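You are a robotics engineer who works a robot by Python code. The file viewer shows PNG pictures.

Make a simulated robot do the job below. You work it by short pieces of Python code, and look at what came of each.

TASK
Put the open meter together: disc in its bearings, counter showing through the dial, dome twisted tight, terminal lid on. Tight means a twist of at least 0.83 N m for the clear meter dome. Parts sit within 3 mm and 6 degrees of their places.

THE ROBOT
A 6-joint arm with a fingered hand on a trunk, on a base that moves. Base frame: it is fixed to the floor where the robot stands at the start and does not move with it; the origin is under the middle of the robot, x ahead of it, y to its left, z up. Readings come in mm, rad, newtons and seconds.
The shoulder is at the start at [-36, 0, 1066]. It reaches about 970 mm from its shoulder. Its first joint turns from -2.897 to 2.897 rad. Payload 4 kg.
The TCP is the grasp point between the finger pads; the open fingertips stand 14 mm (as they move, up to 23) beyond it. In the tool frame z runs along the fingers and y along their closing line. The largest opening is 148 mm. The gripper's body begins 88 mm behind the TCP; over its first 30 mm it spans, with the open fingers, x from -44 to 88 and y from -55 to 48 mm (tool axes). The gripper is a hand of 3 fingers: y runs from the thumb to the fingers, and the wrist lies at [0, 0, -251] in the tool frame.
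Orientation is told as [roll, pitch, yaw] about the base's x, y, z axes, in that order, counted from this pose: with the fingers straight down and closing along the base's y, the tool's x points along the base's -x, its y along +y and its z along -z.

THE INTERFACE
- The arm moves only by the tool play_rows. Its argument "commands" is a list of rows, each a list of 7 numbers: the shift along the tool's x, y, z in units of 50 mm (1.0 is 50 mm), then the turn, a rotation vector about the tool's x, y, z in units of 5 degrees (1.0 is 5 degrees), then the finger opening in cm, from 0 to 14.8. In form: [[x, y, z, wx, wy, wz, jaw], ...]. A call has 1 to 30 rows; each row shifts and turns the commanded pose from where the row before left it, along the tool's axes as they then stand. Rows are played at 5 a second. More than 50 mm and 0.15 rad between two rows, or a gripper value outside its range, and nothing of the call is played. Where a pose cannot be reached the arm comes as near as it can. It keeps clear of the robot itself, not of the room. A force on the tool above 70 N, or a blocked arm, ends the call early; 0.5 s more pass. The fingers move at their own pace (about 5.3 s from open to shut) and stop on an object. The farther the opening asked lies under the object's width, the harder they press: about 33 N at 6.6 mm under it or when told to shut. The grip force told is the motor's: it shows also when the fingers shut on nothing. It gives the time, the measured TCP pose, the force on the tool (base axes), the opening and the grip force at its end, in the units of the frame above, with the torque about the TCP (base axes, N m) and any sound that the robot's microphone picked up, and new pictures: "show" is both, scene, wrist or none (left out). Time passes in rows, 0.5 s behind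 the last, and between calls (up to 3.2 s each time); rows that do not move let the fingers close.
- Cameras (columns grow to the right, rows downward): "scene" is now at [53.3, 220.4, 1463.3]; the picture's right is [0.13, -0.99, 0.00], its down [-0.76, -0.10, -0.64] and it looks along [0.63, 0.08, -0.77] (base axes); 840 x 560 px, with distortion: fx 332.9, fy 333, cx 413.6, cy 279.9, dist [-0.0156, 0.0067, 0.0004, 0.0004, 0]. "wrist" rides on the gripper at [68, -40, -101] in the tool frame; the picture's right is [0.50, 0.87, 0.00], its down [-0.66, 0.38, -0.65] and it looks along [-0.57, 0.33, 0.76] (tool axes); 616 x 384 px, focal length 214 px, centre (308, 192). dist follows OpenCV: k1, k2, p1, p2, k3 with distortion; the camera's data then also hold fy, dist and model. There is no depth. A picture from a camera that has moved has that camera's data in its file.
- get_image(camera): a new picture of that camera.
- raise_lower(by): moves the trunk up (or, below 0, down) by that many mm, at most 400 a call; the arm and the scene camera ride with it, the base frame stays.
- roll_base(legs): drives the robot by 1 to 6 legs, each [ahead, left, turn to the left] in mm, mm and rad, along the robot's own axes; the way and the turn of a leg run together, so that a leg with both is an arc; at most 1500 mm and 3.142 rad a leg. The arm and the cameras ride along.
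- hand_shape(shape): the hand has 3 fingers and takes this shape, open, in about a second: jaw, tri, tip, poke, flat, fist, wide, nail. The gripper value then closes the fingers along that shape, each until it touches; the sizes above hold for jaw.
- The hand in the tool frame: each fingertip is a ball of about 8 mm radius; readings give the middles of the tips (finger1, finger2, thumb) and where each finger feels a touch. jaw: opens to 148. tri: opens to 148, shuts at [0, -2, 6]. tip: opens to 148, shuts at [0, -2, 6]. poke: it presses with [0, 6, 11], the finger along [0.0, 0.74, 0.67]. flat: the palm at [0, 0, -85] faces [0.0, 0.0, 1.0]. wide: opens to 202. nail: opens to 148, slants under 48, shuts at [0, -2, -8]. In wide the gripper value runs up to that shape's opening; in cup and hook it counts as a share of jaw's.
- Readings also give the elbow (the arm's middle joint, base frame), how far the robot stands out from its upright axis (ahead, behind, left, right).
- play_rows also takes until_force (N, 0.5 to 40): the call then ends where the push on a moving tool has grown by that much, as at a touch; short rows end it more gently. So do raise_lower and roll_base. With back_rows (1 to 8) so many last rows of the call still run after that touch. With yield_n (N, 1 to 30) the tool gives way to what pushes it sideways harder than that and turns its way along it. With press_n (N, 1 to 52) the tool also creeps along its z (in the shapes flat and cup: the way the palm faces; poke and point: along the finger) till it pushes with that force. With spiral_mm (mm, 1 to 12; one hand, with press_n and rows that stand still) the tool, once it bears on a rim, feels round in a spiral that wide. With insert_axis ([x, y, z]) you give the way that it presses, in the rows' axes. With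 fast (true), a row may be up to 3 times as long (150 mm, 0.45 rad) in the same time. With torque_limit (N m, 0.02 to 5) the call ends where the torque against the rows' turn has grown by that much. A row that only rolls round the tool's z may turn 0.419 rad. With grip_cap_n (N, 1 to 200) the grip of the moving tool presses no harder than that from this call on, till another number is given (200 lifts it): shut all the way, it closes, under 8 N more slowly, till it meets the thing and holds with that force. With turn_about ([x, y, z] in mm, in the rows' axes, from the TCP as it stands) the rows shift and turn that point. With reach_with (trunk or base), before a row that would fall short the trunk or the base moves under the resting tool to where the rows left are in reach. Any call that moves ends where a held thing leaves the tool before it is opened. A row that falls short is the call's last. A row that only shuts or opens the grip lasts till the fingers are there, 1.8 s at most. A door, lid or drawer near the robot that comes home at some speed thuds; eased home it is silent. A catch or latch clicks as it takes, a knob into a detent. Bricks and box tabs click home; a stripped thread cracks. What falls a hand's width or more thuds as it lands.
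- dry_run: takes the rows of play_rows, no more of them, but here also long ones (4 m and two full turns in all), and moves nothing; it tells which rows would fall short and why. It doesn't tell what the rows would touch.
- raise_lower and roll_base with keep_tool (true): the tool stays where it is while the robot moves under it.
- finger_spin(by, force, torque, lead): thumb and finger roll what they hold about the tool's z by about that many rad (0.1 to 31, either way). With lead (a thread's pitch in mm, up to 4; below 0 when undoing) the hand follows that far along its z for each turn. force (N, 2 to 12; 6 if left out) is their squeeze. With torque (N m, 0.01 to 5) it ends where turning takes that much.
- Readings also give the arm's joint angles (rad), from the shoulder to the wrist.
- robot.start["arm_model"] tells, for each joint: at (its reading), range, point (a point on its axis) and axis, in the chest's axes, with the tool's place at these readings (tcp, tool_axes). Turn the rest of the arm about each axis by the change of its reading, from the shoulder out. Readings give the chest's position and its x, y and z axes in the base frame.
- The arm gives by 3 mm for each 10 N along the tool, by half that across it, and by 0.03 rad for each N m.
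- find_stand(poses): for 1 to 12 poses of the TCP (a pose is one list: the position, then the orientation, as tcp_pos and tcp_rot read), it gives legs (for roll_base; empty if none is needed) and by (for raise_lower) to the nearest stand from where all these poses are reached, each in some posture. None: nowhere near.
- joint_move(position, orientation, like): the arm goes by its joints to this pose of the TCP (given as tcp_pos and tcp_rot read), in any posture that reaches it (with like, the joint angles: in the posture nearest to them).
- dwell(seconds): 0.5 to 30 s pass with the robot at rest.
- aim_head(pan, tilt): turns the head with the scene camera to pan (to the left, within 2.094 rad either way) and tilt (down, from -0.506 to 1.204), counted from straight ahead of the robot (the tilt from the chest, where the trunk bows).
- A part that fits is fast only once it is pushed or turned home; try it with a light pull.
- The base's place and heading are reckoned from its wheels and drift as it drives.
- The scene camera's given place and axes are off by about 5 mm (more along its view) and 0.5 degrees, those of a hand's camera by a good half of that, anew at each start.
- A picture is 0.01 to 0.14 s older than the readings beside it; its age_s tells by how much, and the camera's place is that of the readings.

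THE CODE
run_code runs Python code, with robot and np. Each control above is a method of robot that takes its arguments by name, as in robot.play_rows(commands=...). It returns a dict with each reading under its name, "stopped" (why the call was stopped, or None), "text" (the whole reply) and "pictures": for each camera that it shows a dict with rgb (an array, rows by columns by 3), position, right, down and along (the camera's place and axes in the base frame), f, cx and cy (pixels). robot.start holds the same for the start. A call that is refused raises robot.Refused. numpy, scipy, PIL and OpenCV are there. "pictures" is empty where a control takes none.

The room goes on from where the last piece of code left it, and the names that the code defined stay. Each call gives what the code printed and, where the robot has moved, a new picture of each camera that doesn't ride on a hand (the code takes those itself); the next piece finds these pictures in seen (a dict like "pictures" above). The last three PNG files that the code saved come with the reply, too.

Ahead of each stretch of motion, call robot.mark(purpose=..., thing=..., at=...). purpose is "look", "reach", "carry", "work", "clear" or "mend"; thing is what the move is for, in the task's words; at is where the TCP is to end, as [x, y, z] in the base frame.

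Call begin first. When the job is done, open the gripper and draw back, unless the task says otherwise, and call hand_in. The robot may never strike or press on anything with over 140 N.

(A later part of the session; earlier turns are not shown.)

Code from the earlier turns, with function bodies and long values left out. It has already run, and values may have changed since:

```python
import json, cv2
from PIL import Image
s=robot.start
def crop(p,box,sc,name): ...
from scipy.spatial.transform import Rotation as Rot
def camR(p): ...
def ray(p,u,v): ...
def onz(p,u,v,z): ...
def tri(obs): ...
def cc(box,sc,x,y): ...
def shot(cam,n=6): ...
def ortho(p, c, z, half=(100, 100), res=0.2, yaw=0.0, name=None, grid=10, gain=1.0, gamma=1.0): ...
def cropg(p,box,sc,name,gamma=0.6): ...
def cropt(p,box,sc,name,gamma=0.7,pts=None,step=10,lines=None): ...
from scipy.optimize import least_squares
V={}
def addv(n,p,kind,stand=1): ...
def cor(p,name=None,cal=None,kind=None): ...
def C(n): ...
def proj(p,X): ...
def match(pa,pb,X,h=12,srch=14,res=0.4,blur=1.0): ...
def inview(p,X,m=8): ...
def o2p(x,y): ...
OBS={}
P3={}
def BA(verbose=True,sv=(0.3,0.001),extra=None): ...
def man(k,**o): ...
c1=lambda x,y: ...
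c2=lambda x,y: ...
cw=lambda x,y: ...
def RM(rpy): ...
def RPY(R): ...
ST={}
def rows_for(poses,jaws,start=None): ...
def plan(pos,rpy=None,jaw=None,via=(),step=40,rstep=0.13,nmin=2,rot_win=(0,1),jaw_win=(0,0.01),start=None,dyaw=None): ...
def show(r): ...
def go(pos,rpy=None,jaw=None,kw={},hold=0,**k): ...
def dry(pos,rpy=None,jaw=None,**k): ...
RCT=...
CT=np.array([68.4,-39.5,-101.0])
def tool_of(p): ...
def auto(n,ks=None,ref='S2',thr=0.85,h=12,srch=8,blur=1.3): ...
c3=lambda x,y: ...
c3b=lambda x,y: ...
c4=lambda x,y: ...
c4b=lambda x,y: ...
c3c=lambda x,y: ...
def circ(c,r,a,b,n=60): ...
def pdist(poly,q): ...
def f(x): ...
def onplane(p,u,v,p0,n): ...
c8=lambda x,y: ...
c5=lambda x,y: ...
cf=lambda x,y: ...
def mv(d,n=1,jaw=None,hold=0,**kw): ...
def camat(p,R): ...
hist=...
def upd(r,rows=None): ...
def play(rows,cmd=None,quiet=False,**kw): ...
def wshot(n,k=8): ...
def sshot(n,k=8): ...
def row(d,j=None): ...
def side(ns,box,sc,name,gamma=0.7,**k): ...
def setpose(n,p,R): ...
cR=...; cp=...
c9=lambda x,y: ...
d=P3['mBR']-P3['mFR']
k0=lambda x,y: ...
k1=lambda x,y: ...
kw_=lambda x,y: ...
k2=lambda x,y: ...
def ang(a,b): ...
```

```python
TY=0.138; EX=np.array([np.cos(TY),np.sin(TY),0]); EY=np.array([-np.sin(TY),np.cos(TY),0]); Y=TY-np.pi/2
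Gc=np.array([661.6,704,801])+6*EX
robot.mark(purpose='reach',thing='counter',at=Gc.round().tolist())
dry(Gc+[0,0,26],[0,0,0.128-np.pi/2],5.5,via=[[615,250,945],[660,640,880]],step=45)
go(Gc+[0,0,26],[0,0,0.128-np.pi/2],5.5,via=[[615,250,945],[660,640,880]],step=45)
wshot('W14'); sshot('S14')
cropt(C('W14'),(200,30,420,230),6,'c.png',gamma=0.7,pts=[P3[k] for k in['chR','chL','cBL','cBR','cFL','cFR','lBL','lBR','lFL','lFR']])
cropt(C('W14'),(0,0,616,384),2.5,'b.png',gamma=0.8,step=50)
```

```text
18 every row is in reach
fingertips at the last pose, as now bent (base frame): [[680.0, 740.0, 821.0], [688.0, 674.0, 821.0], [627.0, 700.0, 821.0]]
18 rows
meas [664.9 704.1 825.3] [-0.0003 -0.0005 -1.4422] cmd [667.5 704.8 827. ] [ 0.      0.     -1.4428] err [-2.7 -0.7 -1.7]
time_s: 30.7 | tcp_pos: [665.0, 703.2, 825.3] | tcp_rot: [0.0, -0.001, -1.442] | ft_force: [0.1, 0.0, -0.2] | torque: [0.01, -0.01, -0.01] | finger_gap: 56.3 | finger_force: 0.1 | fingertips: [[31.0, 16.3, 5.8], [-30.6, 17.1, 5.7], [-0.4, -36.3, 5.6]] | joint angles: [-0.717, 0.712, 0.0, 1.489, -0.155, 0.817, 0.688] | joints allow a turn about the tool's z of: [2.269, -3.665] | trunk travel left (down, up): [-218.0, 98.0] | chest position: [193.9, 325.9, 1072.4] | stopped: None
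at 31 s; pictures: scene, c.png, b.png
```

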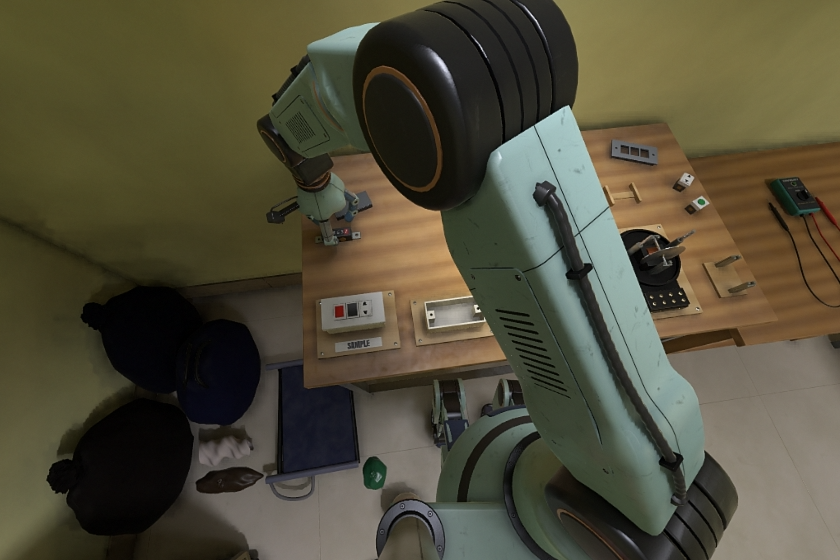

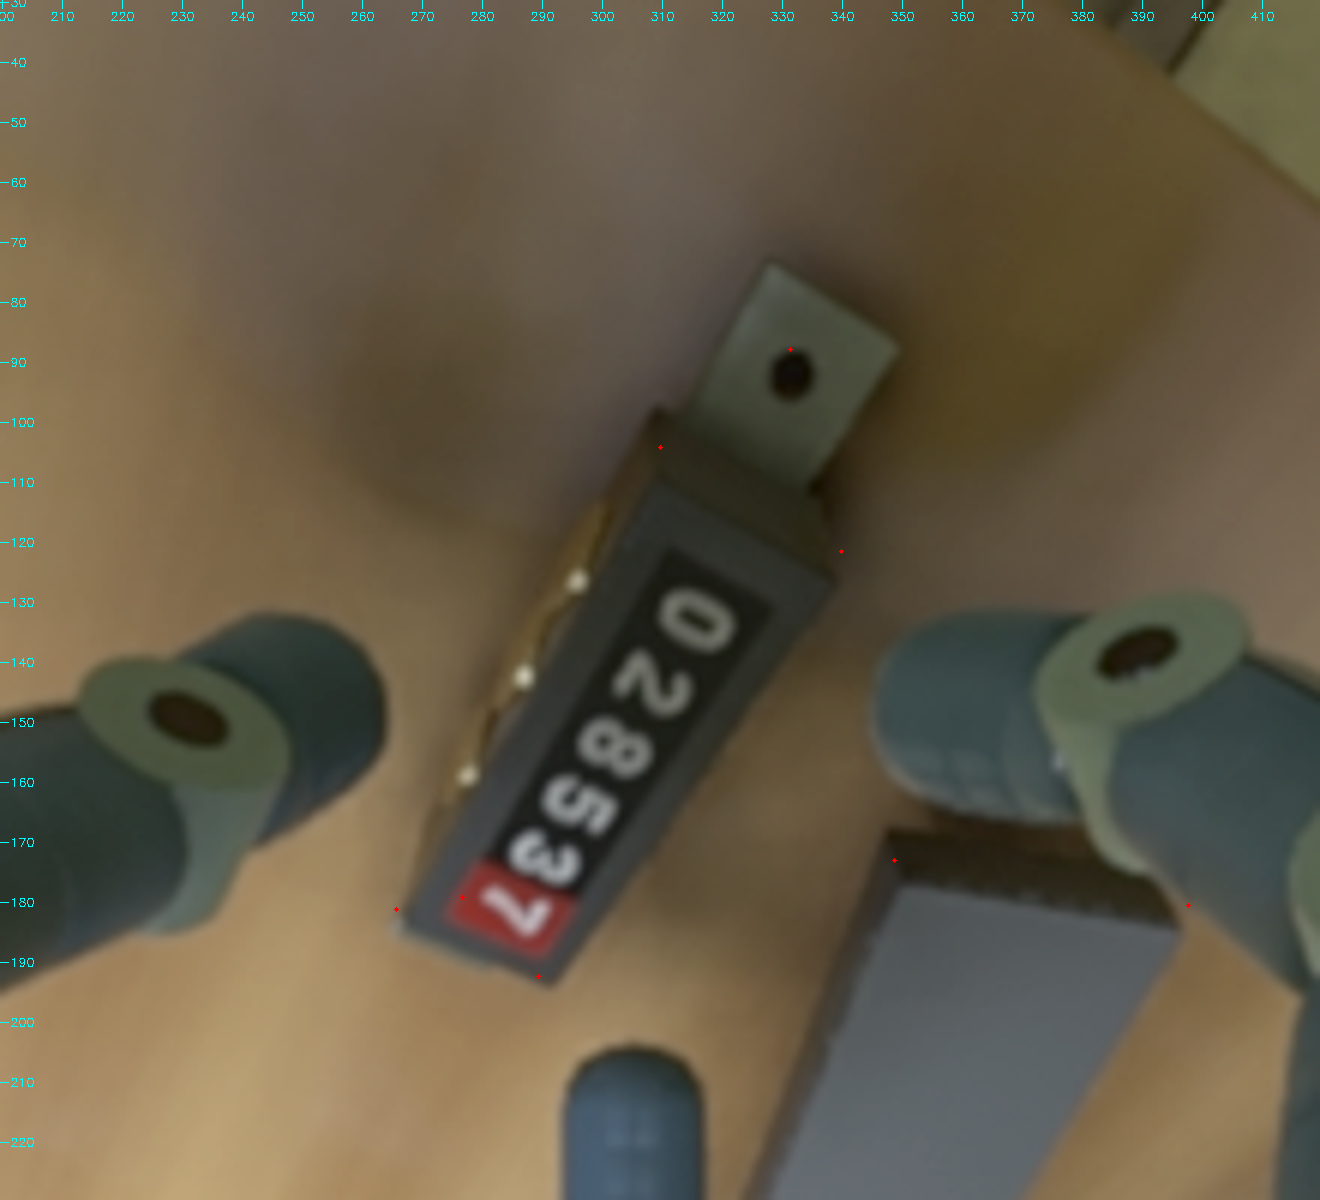

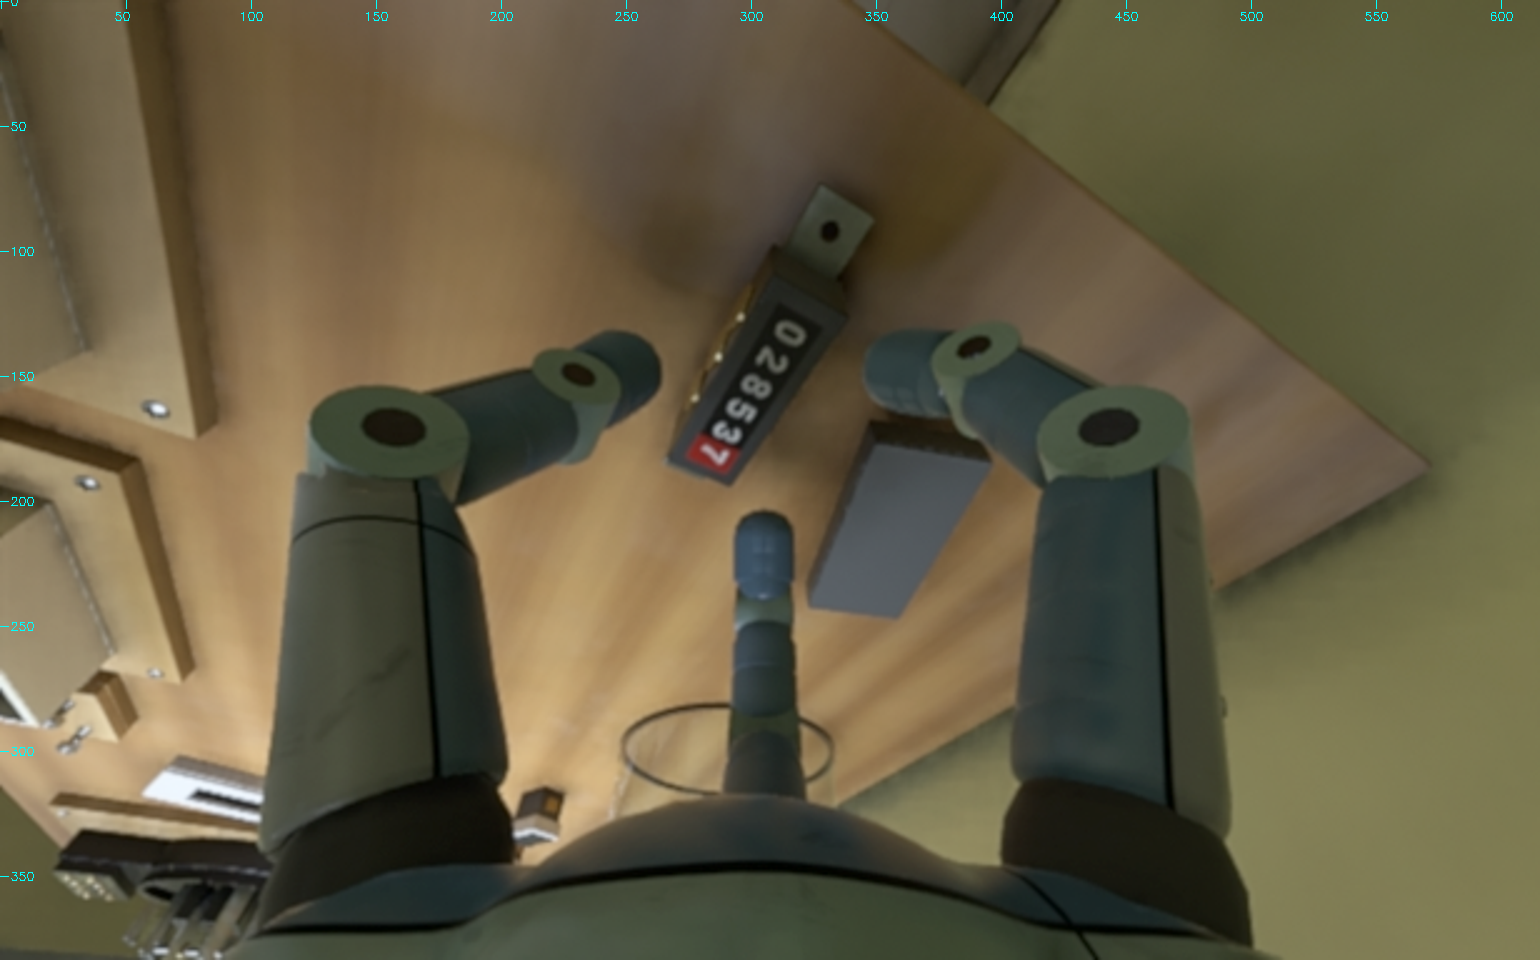

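```python
def upd(r,rows=None):
    q=robot.get_image(camera='wrist')['pictures']['wrist']; pc,Rc=tool_of(q); ST['r']=r
    pm=(pc+np.array(r['tcp_pos']))/2; Rm=Rot.from_matrix([Rc,RM(r['tcp_rot'])]).mean().as_matrix()
    p,R=ST['p'],ST['R']; p0=p
    for w_ in rows or []:
        p=p+R@np.array(w_[:3])*50; R=R@Rot.from_rotvec(np.array(w_[3:6])*np.radians(5)).as_matrix()
    print('meas',pm.round(1),RPY(Rm).round(4),'cmd',p.round(1),RPY(R).round(4),'err',(pm-p).round(1))
    if r.get('stopped') or np.linalg.norm(pm-p)>3.5 or np.linalg.norm(p-p0)>120:
        p=pm; ST['n']=1
    else:
        ST['n']=min(ST.get('n',1)+1,4); p=p+(pm-p)/ST['n']
    if Rot.from_matrix(R.T@Rm).magnitude()>0.015: R=Rm
    ST['p'],ST['R'],ST['pm'],ST['Rm']=p,R,pm,Rm
def wshot(n,k=8):
    addv(n,shot('wrist',k),'w'); setpose(n,ST['p'],ST['Rm'])
ST['p']=ST['pm']; ST['n']=1; setpose('W14',ST['p'],ST['Rm'])
for k,a in dict(chL=(792,375),cBL=(836,581),cFL=(661,482),cFR=(401,930),cBR=(553,988),lFL=(899,882),lBL=(1181,933)).items(): man(k,W14=c8(*a))
man('lFR',W14=cf(807,606)); man('lBR',W14=cf(898,619))
man('s1b',W14=cf(156,409),S2=o2p(389,578),W2=cf(1068,232)); man('b1b',W14=cf(89,483),S2=o2p(465,604),W2=cf(1036,166)); man('b2b',W14=cf(155,673),S2=o2p(676,576),W2=cf(845,64))
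BA(verbose=['chR','chL','cBL','cBR','cFL','cFR','lBL','lBR','lFL','lFR','pinL','pinR','shL','shR','dM'],sv=(0.45,0.001))
for a in(('chL','chR'),('cBL','cBR'),('cFL','cFR'),('cBL','cFL'),('cBR','cFR'),('lBL','lBR'),('lFL','lFR'),('lBL','lFL'),('pinL','pinR')): ang(*a)
```

```text
s [ 2.5878  1.6575  9.5364 -0.0038 -0.     -0.0055  0.0018  0.0006] 
w [ 1.8336  0.6808 -0.1025 -0.0011  0.0008  0.0006  0.0023 -0.0016] 
 sd [0.7295 1.3379 1.7159 0.0015 0.0016 0.001  0.0024 0.0017] 
d [-1.4935  0.2029  0.0004]
S0 25 rms 0.22 [ 0.116   0.0291 -0.0689 -0.0002 -0.     -0.0002] []
S1 55 rms 0.24 [-0.0511 -0.073   0.118   0.0002 -0.0003 -0.    ] []
W0 13 rms 0.36 [-0.0657  0.044  -0.2584  0.0001  0.0006  0.0002] []
S2 64 rms 0.35 [-0.041   0.0268 -0.0745  0.      0.0003  0.0003] [('hub', np.float64(1.1))]
W2 24 rms 0.26 [ 0.004  -0.0733 -0.0568 -0.0002 -0.0002 -0.0001] []
W3 30 rms 0.31 [ 0.3017  0.4843  0.1083  0.0006 -0.0007 -0.0009] []
W4 8 rms 0.21 [-0.1733 -0.1576 -0.1906 -0.0003  0.0006 -0.    ] []
W5 2 rms 0.15 [-0.2086  0.065  -0.0152  0.0001  0.0002  0.0001] []
W6 3 rms 0.18 [ 0.197   0.0901 -0.2211  0.0001 -0.0001  0.    ] []
W7 3 rms 0.17 [-0.0331  0.0781 -0.0409  0.0001  0.0001  0.0001] []
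W8 23 rms 0.21 [ 0.0393  0.436   0.4858 -0.0002  0.0003  0.0007] []
W9 12 rms 0.25 [ 0.0157 -0.5028 -0.013  -0.0002 -0.0002  0.0001] []
W12 8 rms 0.24 [ 0.0756 -0.1388  0.0386 -0.0002 -0.0003  0.0003] []
W13 24 rms 0.27 [-0.1175 -0.3863  0.1796 -0.0002 -0.0002 -0.0005] []
W14 12 rms 0.1 [-0.059   0.0784  0.0092 -0.      0.0003 -0.0001] []
dM [639.9 358.7 780.4] [0.9 0.7 2.3] 5
pinR [616.3   7.9 893.2] [0.8 0.9 2.2] 5
pinL [604.7  91.  892.3] [0.7 0.7 2.1] 7
shR [616.    7.9 857.5] [0.9 1.1 2.4] 4
shL [604.5  91.  858.2] [0.7 0.7 2.2] 7
chR [666.9 661.2 782.5] [1.2 1.1 2.5] 4
chL [655.5 744.2 782.8] [0.8 0.8 2.2] 4
cBL [667.1 735.3 802.4] [0.8 0.8 2.2] 5
cBR [675.6 672.4 802.2] [0.7 0.8 2.1] 5
cFL [647.1 732.2 801.3] [0.7 0.8 2.2] 5
cFR [655.2 668.6 801.8] [0.7 0.8 2.1] 5
lBL [741.4 724.5 792.7] [0.9 0.8 2.2] 5
lBR [779.3 646.6 792.8] [0.9 0.8 2.2] 5
lFL [706.  707.  791.4] [0.8 0.8 2.2] 5
lFR [743.3 629.2 791.9] [0.8 0.8 2.1] 5
chL chR 0.1366 83.7 [661.2 702.7 782.6]
cBL cBR 0.1341 63.5 [671.3 703.9 802.3]
cFL cFR 0.1267 64.1 [651.2 700.4 801.5]
cBL cFL -1.4136 20.3 [657.1 733.7 801.9]
cBR cFR -1.3841 20.7 [665.4 670.5 802. ]
lBL lBR 0.4527 86.6 [760.3 685.5 792.8]
lFL lFR 0.4467 86.3 [724.7 668.1 791.6]
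lBL lFL -1.1113 39.4 [723.7 715.8 792. ]
pinL pinR 0.1387 83.9 [610.5  49.5 892.7]
at 31 s; pictures: none, as the robot has not moved
```

```python
Gc=np.array([661.2,702.3,802.0])+6*EX
rows,_=plan(Gc,[0,0,0.133-np.pi/2],4.6,step=9)
rows+=[[0,0,0,0,0,0,0.]]*3
r=play(rows,grip_cap_n=12)
wshot('W15')
cropt(C('W15'),(200,30,420,230),6,'c.png',gamma=0.7,pts=[P3[k] for k in['chR','chL','cBL','cBR','cFL','cFR','lBL','lBR','lFL','lFR']])
```

```text
meas [667.7 702.6 802.5] [-0.0002  0.0004 -1.4334] cmd [667.1 703.1 802. ] [ 0.      0.     -1.4378] err [ 0.6 -0.5  0.5]
time_s: 33.5 | tcp_pos: [667.4, 702.2, 802.8] | tcp_rot: [-0.001, 0.0, -1.434] | ft_force: [-0.4, -0.1, -0.3] | mean force: [0.06, -0.07, 0.15] | torque: [-0.01, 0.05, -0.03] | finger_gap: 24.2 | finger_force: 11.7 | fingertips: [[7.1, 8.6, 1.1], [-7.4, 8.5, 2.5], [-0.2, -24.2, 6.5]] | touch: [[5.7, 4.1, 3.7], [-6.0, 3.7, 3.6], [-0.2, -18.0, 6.0]] | joint angles: [-0.709, 0.756, 0.0, 1.48, -0.159, 0.78, 0.675] | joints allow a turn about the tool's z of: [2.269, -3.665] | trunk travel left (down, up): [-218.0, 98.0] | chest position: [193.9, 326.0, 1072.4] | stopped: None
at 34 s; pictures: scene, c.png
```

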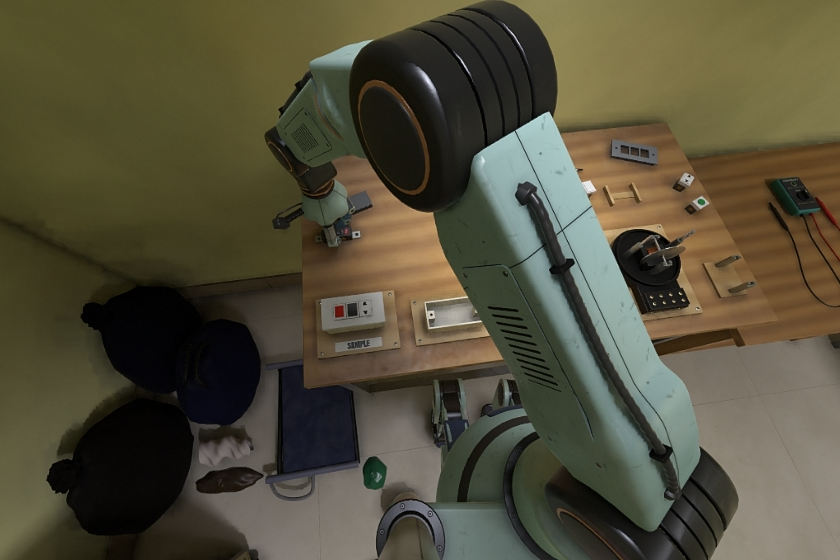

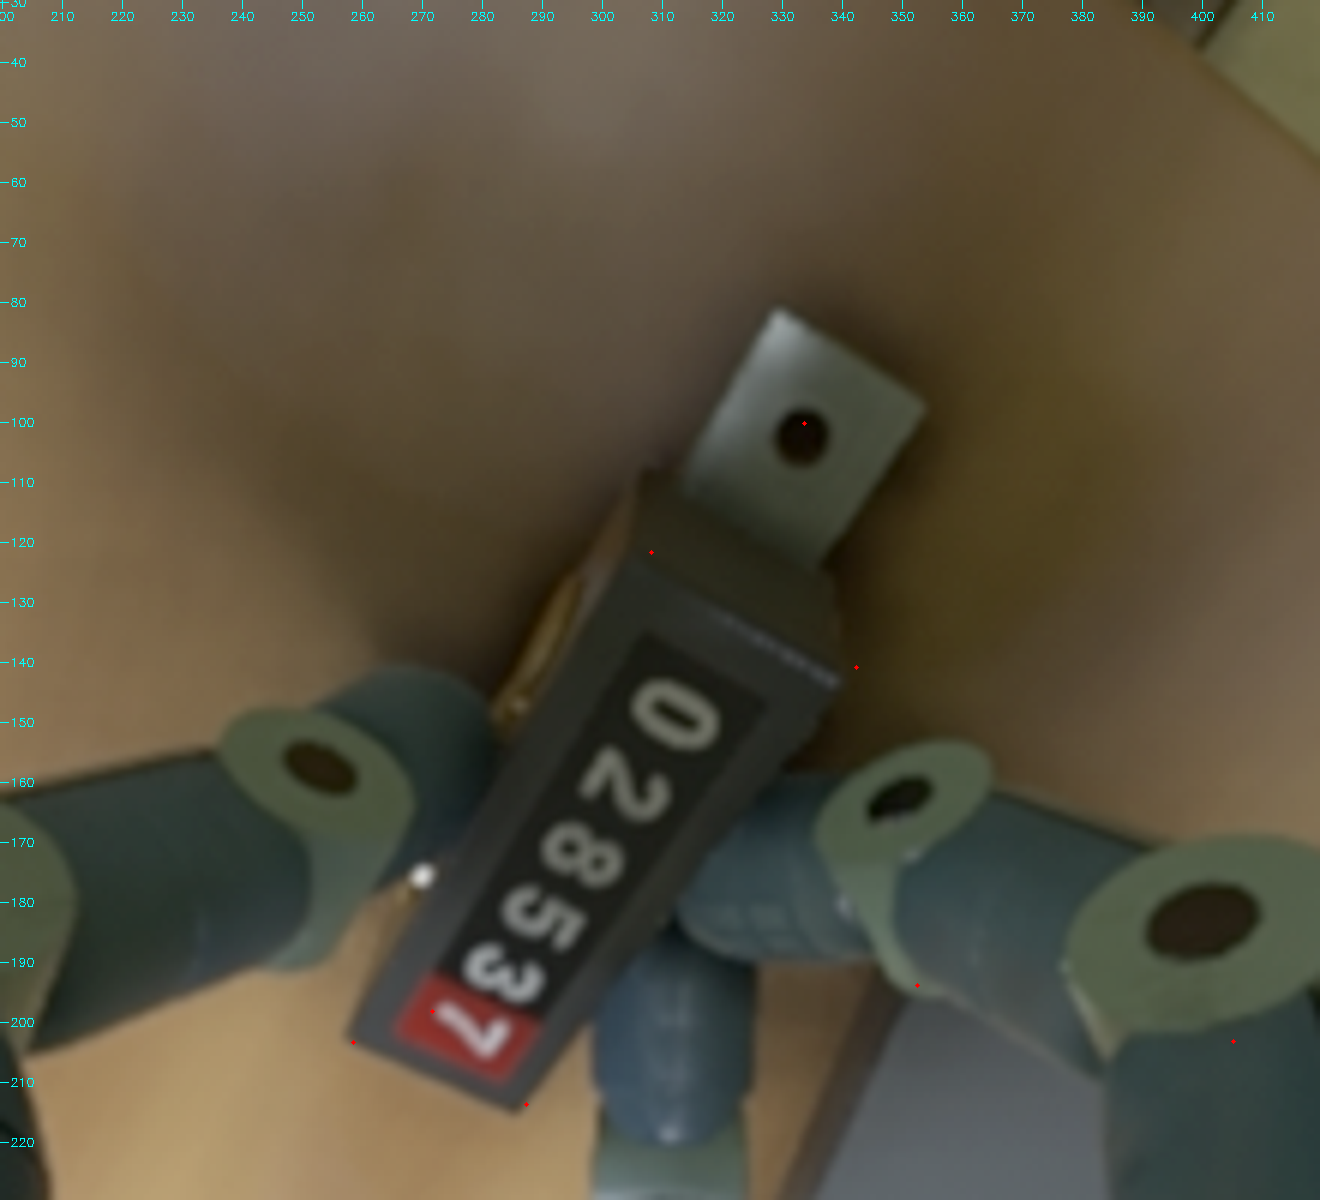

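```python
robot.mark(purpose='carry',thing='counter',at=[617,50,900])
r=play([row([0,0,2]),row([0,0,4]),row([0,0,4]),row([0,0,2])])
wshot('W16')
r=robot.dwell(seconds=1.0); show(r)
wshot('W17')
side(['W15','W16','W17'],(250,70,360,225),5,'c.png',gamma=0.7)
def shift(a,b,box):
    A_=cv2.cvtColor(V[a]['rgb'],cv2.COLOR_RGB2GRAY).astype(np.float32);B_=cv2.cvtColor(V[b]['rgb'],cv2.COLOR_RGB2GRAY).astype(np.float32)
    t=A_[box[1]:box[3],box[0]:box[2]]; M=np.array([[1,0,box[0]],[0,1,box[1]]],np.float32)
    cc_,M=cv2.findTransformECC(t,B_,M,cv2.MOTION_TRANSLATION,(3,100,1e-5),None,3); return (M[:,2]-box[:2]).round(2),round(cc_,2)
for a,b in(('W15','W16'),('W16','W17')):
    for bx in((325,94,342,111),(300,140,322,160),(270,190,290,208)):
        try: print(a,b,shift(a,b,bx))
        except Exception as e: print('fail')
```

```text
meas [667.9 702.6 814.7] [-0.0005  0.0002 -1.4337] cmd [667.4 702.9 814.3] [ 0.      0.     -1.4378] err [ 0.4 -0.3  0.5]
time_s: 34.6 | tcp_pos: [668.1, 703.1, 814.8] | tcp_rot: [-0.001, 0.0, -1.434] | ft_force: [-0.5, 0.3, -0.3] | torque: [-0.01, 0.01, 0.01] | finger_gap: 24.2 | finger_force: 11.7 | fingertips: [[7.1, 8.6, 1.1], [-7.4, 8.5, 2.5], [-0.2, -24.2, 6.5]] | touch: [[5.5, 3.8, 3.6], [-5.7, 3.7, 4.7], [-0.2, -17.9, 6.3]] | joint angles: [-0.71, 0.733, 0.0, 1.482, -0.157, 0.801, 0.674] | joints allow a turn about the tool's z of: [2.269, -3.665] | trunk travel left (down, up): [-218.0, 98.0] | chest position: [193.9, 326.0, 1072.4] | stopped: None
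time_s: 35.6 | tcp_pos: [668.1, 703.1, 814.5] | tcp_rot: [-0.001, 0.0, -1.434] | ft_force: [-0.5, 0.4, -1.1] | mean force: [0.14, 0.1, -0.74] | torque: [0.02, 0.04, 0.01] | finger_gap: 24.2 | finger_force: 12.1 | fingertips: [[7.1, 8.6, 1.1], [-7.4, 8.5, 2.5], [-0.2, -24.2, 6.5]] | touch: [[6.7, 3.7, 4.2], [-6.1, 4.4, 3.9], [-0.2, -17.5, 6.8]] | joint angles: [-0.71, 0.733, 0.0, 1.482, -0.157, 0.801, 0.674] | trunk travel left (down, up): [-218.0, 98.0] | chest position: [193.9, 326.0, 1072.4] | stopped: None
W15 W16 (array([-0.19, -0.11]), 0.98)
W15 W16 (array([ 0.03, -0.24]), 1.0)
W15 W16 (array([0.2, 0.2]), 0.99)
W16 W17 (array([ 0.  , -0.03]), 1.0)
W16 W17 (array([0., 0.]), 1.0)
W16 W17 (array([-0.03,  0.01]), 1.0)
at 36 s; pictures: scene, c.png
```

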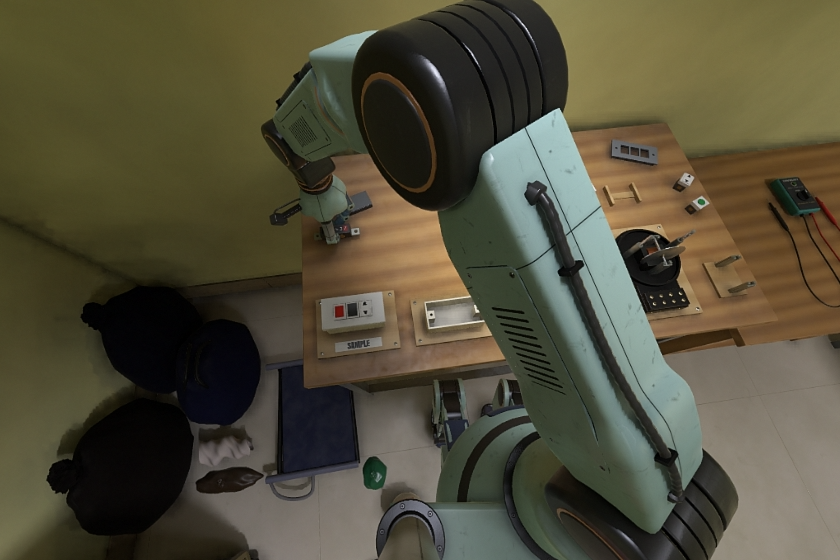

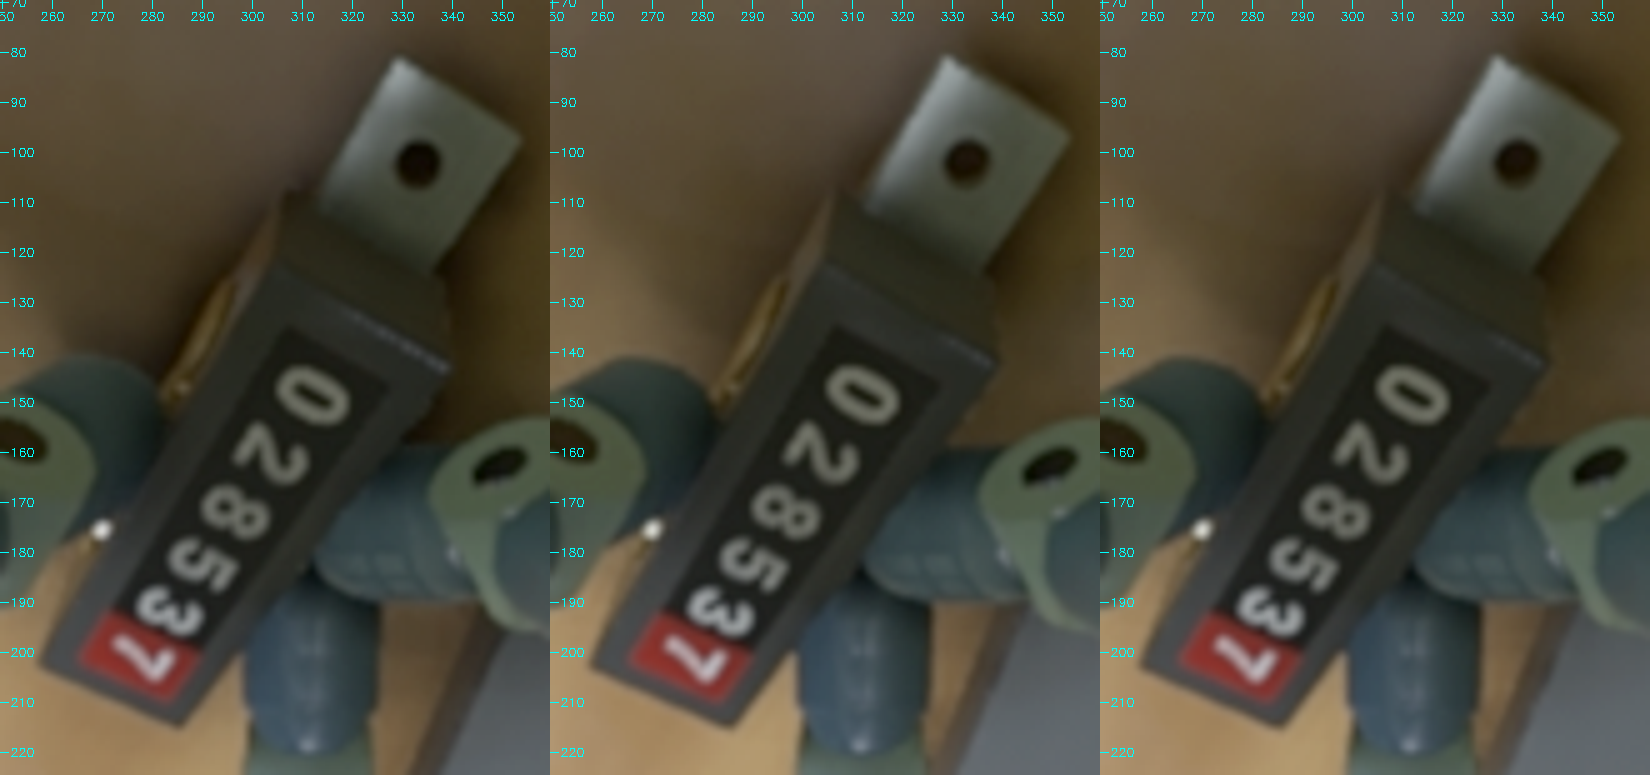

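```python
CM=dict(chL=[0,42,3],cBL=[10,32,22],cFL=[-10,32,22],cFR=[-10,-32,22],cBR=[10,-32,22],eF=[-8,51,3],eB=[8,51,3])
o15=dict(chL=c8(802,437),cBL=c8(841,685),cFL=c8(628,561),cFR=c8(344,1037),cBR=c8(517,1116),eF=c8(777,305),eB=c8(930,406))
o14={k:OBS[k]['W14'] for k in CM if k in OBS}; o14.update(eF=c8(770,257),eB=c8(903,349))
def fitpose(cam,M,o,x0,sig,px=0.4):
    ks=list(o); Mm=np.array([M[k] for k in ks],float); uv=np.array([o[k] for k in ks]); x0=np.array(x0,float)
    f=lambda x:np.r_[((proj(cam,Mm@Rot.from_euler('xyz',x[3:]).as_matrix().T+x[:3])-uv)/px).ravel(),(x-x0)/sig]
    r=least_squares(f,x0,x_scale=sig); print(r.x[:3].round(2),r.x[3:].round(4),'res',(r.fun[:-6]*px).round(1)); return r.x
x14=fitpose(C('W14'),CM,o14,[661,702,779.8,0,0,.133],[5,5,.01,1e-4,1e-4,.1])
_=fitpose(C('W14'),CM,o14,[661,702,779.8,0,0,.133],[5,5,5,1e-4,1e-4,.1])
x15=fitpose(C('W15'),CM,o15,[661,702,779.8,0,0,.133],[5,5,.01,1e-4,1e-4,.1])
x15b=fitpose(C('W15'),CM,o15,[661,702,779.8,0,0,.133],[5,5,5,.05,.05,.1])
p_,R_=tool_of(V['W15'])
cin=R_.T@(x15[:3]-p_); dyaw=x15[5]-RPY(R_)[2]; print(cin,dyaw-np.pi/2)
PM=(P3['pinL']+P3['pinR']+P3['shL']+P3['shR'])/4; PM[2]=894
yw=TY-dyaw; Tc=PM-RM([0,0,yw])@cin; print(Tc,yw)
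```

```text
[661.3  701.96 779.8 ] [0.     0.     0.1328] res [-0.3  1.  -0.5 -0.1  0.2  0.   0.7  0.  -0.8  0.3  0.6 -0.1 -0.  -1.1]
[661.32 701.94 779.73] [0.     0.     0.1328] res [-0.3  1.1 -0.6 -0.1  0.2  0.   0.7  0.  -0.8  0.2  0.6 -0.1 -0.1 -1.1]
[661.01 700.55 779.8 ] [ 0.     -0.      0.1207] res [-1.3  1.  -0.1 -1.1  2.6  0.7  0.4  1.5 -1.4 -1.   0.2 -0.6 -0.9 -0.7]
[662.01 701.3  780.48] [ 0.0234 -0.0698  0.1395] res [-0.5  1.2 -1.1 -0.5  0.6  0.4  0.9  0.9 -1.  -0.5  0.5 -0.8  0.4 -0.5]
[-1.4371584  -6.69362641 22.46998001] -0.01674193860750295
[616.75384012  51.92395117 916.46998001] -1.4160543881873937
at 36 s; pictures: none, as the robot has not moved
```

```python
R14=Rot.from_euler('xyz',x14[3:]).as_matrix()
ft={'d0':((696,621),22),'d2':((652,686),22),'d8':((615,746),22),'d5':((580,806),22),'d3':((546,860),22),'d7':((512,908),22),'chL':((792,375),3)}
CM2={};o15b={}
for k,(a,h) in ft.items():
    X=onz(C('W14'),*c8(*a),779.8+h); CM2[k]=R14.T@(X-x14[:3])
    q,sc=match(C('W14'),C('W15'),X,h=5.5,srch=4,res=0.1,blur=0.4); o15b[k]=q; print(k,CM2[k].round(2),q.round(2),round(sc,2))
for k in('cBL','cFL','cFR','cBR','eF','eB'):
    X=onz(C('W14'),*o14[k],779.8+CM[k][2]); CM2[k]=R14.T@(X-x14[:3]); o15b[k]=o15[k]; print(k,CM2[k].round(2))
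x15=fitpose(C('W15'),CM2,o15b,[661,702,779.8,0,0,.133],[5,5,.01,1e-4,1e-4,.1])
x15b=fitpose(C('W15'),CM2,o15b,[661,702,779.8,0,0,.133],[5,5,5,.1,.1,.1],px=0.25)
Rcin=R_.T@Rot.from_euler('xyz',x15b[3:]).as_matrix(); cin=R_.T@(x15b[:3]-p_); print(cin)
Rt=Rot.from_euler('z',TY).as_matrix()@Rcin.T; print(RPY(Rt),PM-Rt@cin)
def box(c,R,hx,hy,z0,z1):
    L=[]
    for z in(z0,z1): L.append(np.array([[hx,hy,z],[-hx,hy,z],[-hx,-hy,z],[hx,-hy,z],[hx,hy,z]]))
    for a in(1,-1):
        for b in(1,-1): L.append(np.array([[a*hx,b*hy,z0],[a*hx,b*hy,z1]]))
    return [l@R.T+c for l in L]
ims=[]
for n,x in(('W14',x14),('W15',x15b)):
    Rr=Rot.from_euler('xyz',x[3:]).as_matrix()
    cropt(C(n),(250,60,365,225),7,'/tmp/t.bmp',gamma=0.5,lines=box(x[:3],Rr,10,32,0,22)+box(x[:3],Rr,8,51,3,3)); ims.append(np.array(Image.open('/tmp/t.bmp')))
Image.fromarray(np.hstack(ims)).save('a.png')
```

```text
d0 [ 0.21 21.34 22.  ] [312.12 148.99] 0.99
d2 [-0.04 12.58 22.  ] [303.72 160.88] 0.99
d8 [ 0.06  4.11 22.  ] [296.71 171.79] 0.99
d5 [ 0.37 -4.86 22.  ] [290.18 182.7 ] 0.99
d3 [  0.41 -13.65  22.  ] [283.79 192.25] 0.99
d7 [  0.05 -22.21  22.  ] [277.6  200.76] 0.99
chL [-0.19 42.61  3.  ] [333.67 102.73] 0.9
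cBL [10.32 32.12 22.  ]
cFL [-10.13  31.95  22.  ]
cFR [-10.46 -32.22  22.  ]
cBR [ 10.38 -31.44  22.  ]
eF [-8.31 50.78  3.  ]
eB [ 8.42 50.48  3.  ]
[660.91 700.51 779.8 ] [ 0.     -0.      0.1197] res [ 0.8  0.6  0.5  0.4  0.3  0.2  0.1 -0.1 -0.  -0.3 -0.3 -0.5 -1.5 -0.5  0.4 -1.   2.2  0.6 -0.6  1.4 -0.7 -1.3 -0.7 -0.5 -1.   0.6]
[662.36 701.19 780.33] [ 0.0139 -0.0828  0.1403] res [-0.2  0.5 -0.2  0.4 -0.1  0.2 -0.1 -0.   0.1 -0.1  0.1 -0.3 -0.4 -0.1 -0.4 -0.8  0.5 -0.2  0.2  0.8 -0.1 -0.5  0.  -0.5  0.6  0.9]
[-0.98552203 -5.26317619 21.93537286]
[-0.08296657 -0.01375755 -1.43569909] [617.18780791  51.69207904 915.40816839]
at 36 s; pictures: a.png
```

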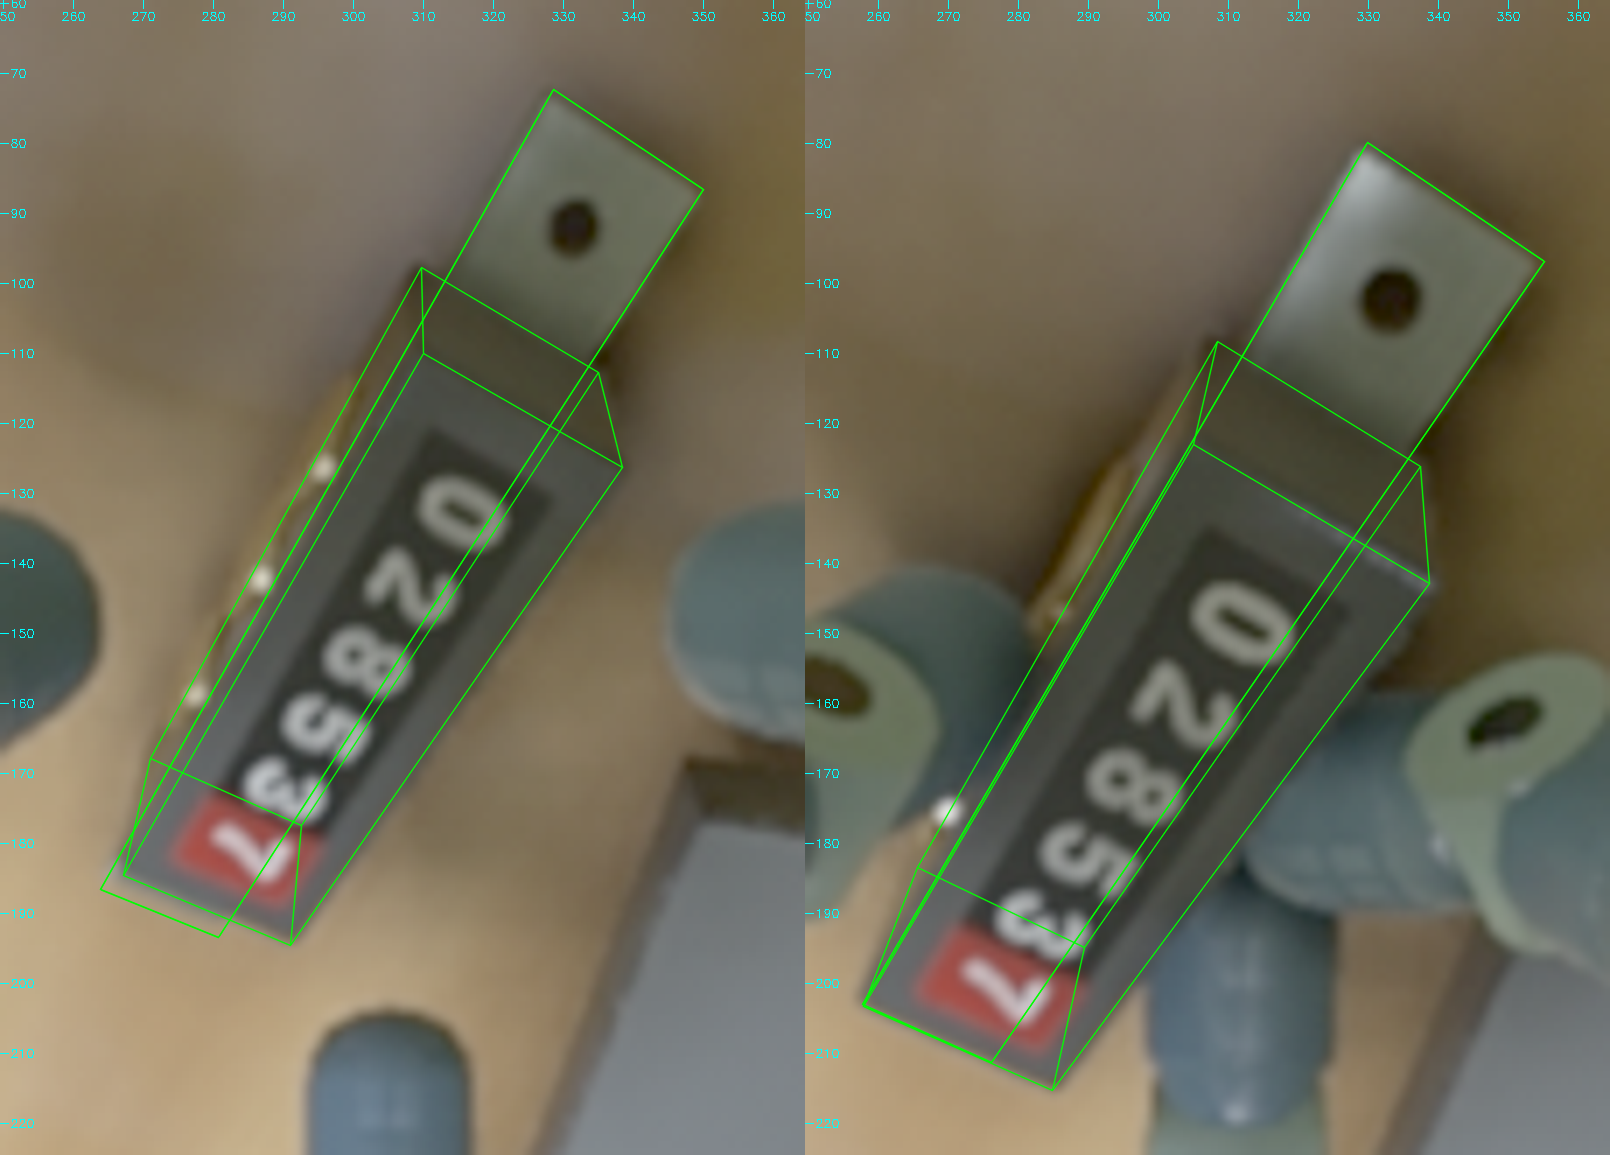

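```python
rpyC=[-0.08,-0.009,-1.437]
Tc=PM-RM(rpyC)@cin
go(Tc+[0,0,9],rpyC,0.0,via=[[662,650,885],[630,250,950],[619,80,942]],step=38)
wshot('W18'); sshot('S18')
def cpose(n): 
    p,R=tool_of(V[n]); return p+R@cin,R@Rcin
def clines(c,R): return box(c,R,10,32,0,22)+box(c,R,8,51,3,3)+[circ(c+R@[0,a,3],3,R[:,0],R[:,1]) for a in(42,-42)]
c_,Rr=cpose('W18'); print(c_,Rot.from_matrix(Rr).as_euler('xyz'))
cropt(C('W18'),(200,30,420,230),6,'c.png',gamma=0.6,pts=[P3[k] for k in('pinL','shL','pinR','tA2','tB2','tA3','tB3','tB4','mBL','mPl')])
cropt(C('S18'),(610,190,720,280),11,'b.png',gamma=0.7,pts=[c_+Rr@[0,a,3] for a in(42,-42)]+[P3['pinL'],P3['pinR']])
for bx in((325,94,342,111),(300,140,322,160),(270,190,290,208)):
    try: print(shift('W17','W18',bx))
    except Exception as e: print('fail')
```

```text
21 rows
meas [617.4  53.6 926. ] [-0.0802 -0.0121 -1.4336] cmd [617.1  51.6 924.4] [-0.08  -0.009 -1.437] err [0.2 2.  1.6]
time_s: 40.3 | tcp_pos: [617.9, 53.1, 926.1] | tcp_rot: [-0.08, -0.013, -1.434] | ft_force: [0.3, -0.2, -0.9] | torque: [-0.01, 0.04, 0.04] | finger_gap: 24.1 | finger_force: 11.6 | fingertips: [[7.1, 8.6, 1.1], [-7.4, 8.5, 2.5], [-0.2, -24.2, 6.5]] | touch: [[5.8, 3.9, 3.4], [-5.5, 4.2, 4.5], [-0.5, -17.5, 6.1]] | joint angles: [0.599, 0.349, 0.0, 1.806, 0.045, 0.895, -0.763] | joints allow a turn about the tool's z of: [3.665, -2.269] | trunk travel left (down, up): [-218.0, 98.0] | chest position: [193.9, 326.0, 1072.4] | stopped: None
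[610.5882884   51.3997062  904.58557902] [ 0.00163106 -0.00280266  0.14011048]
(array([0.49, 0.51]), 0.89)
(array([-0.04,  0.17]), 0.98)
(array([-0.2 , -0.19]), 0.98)
at 40 s; pictures: scene, c.png, b.png
```

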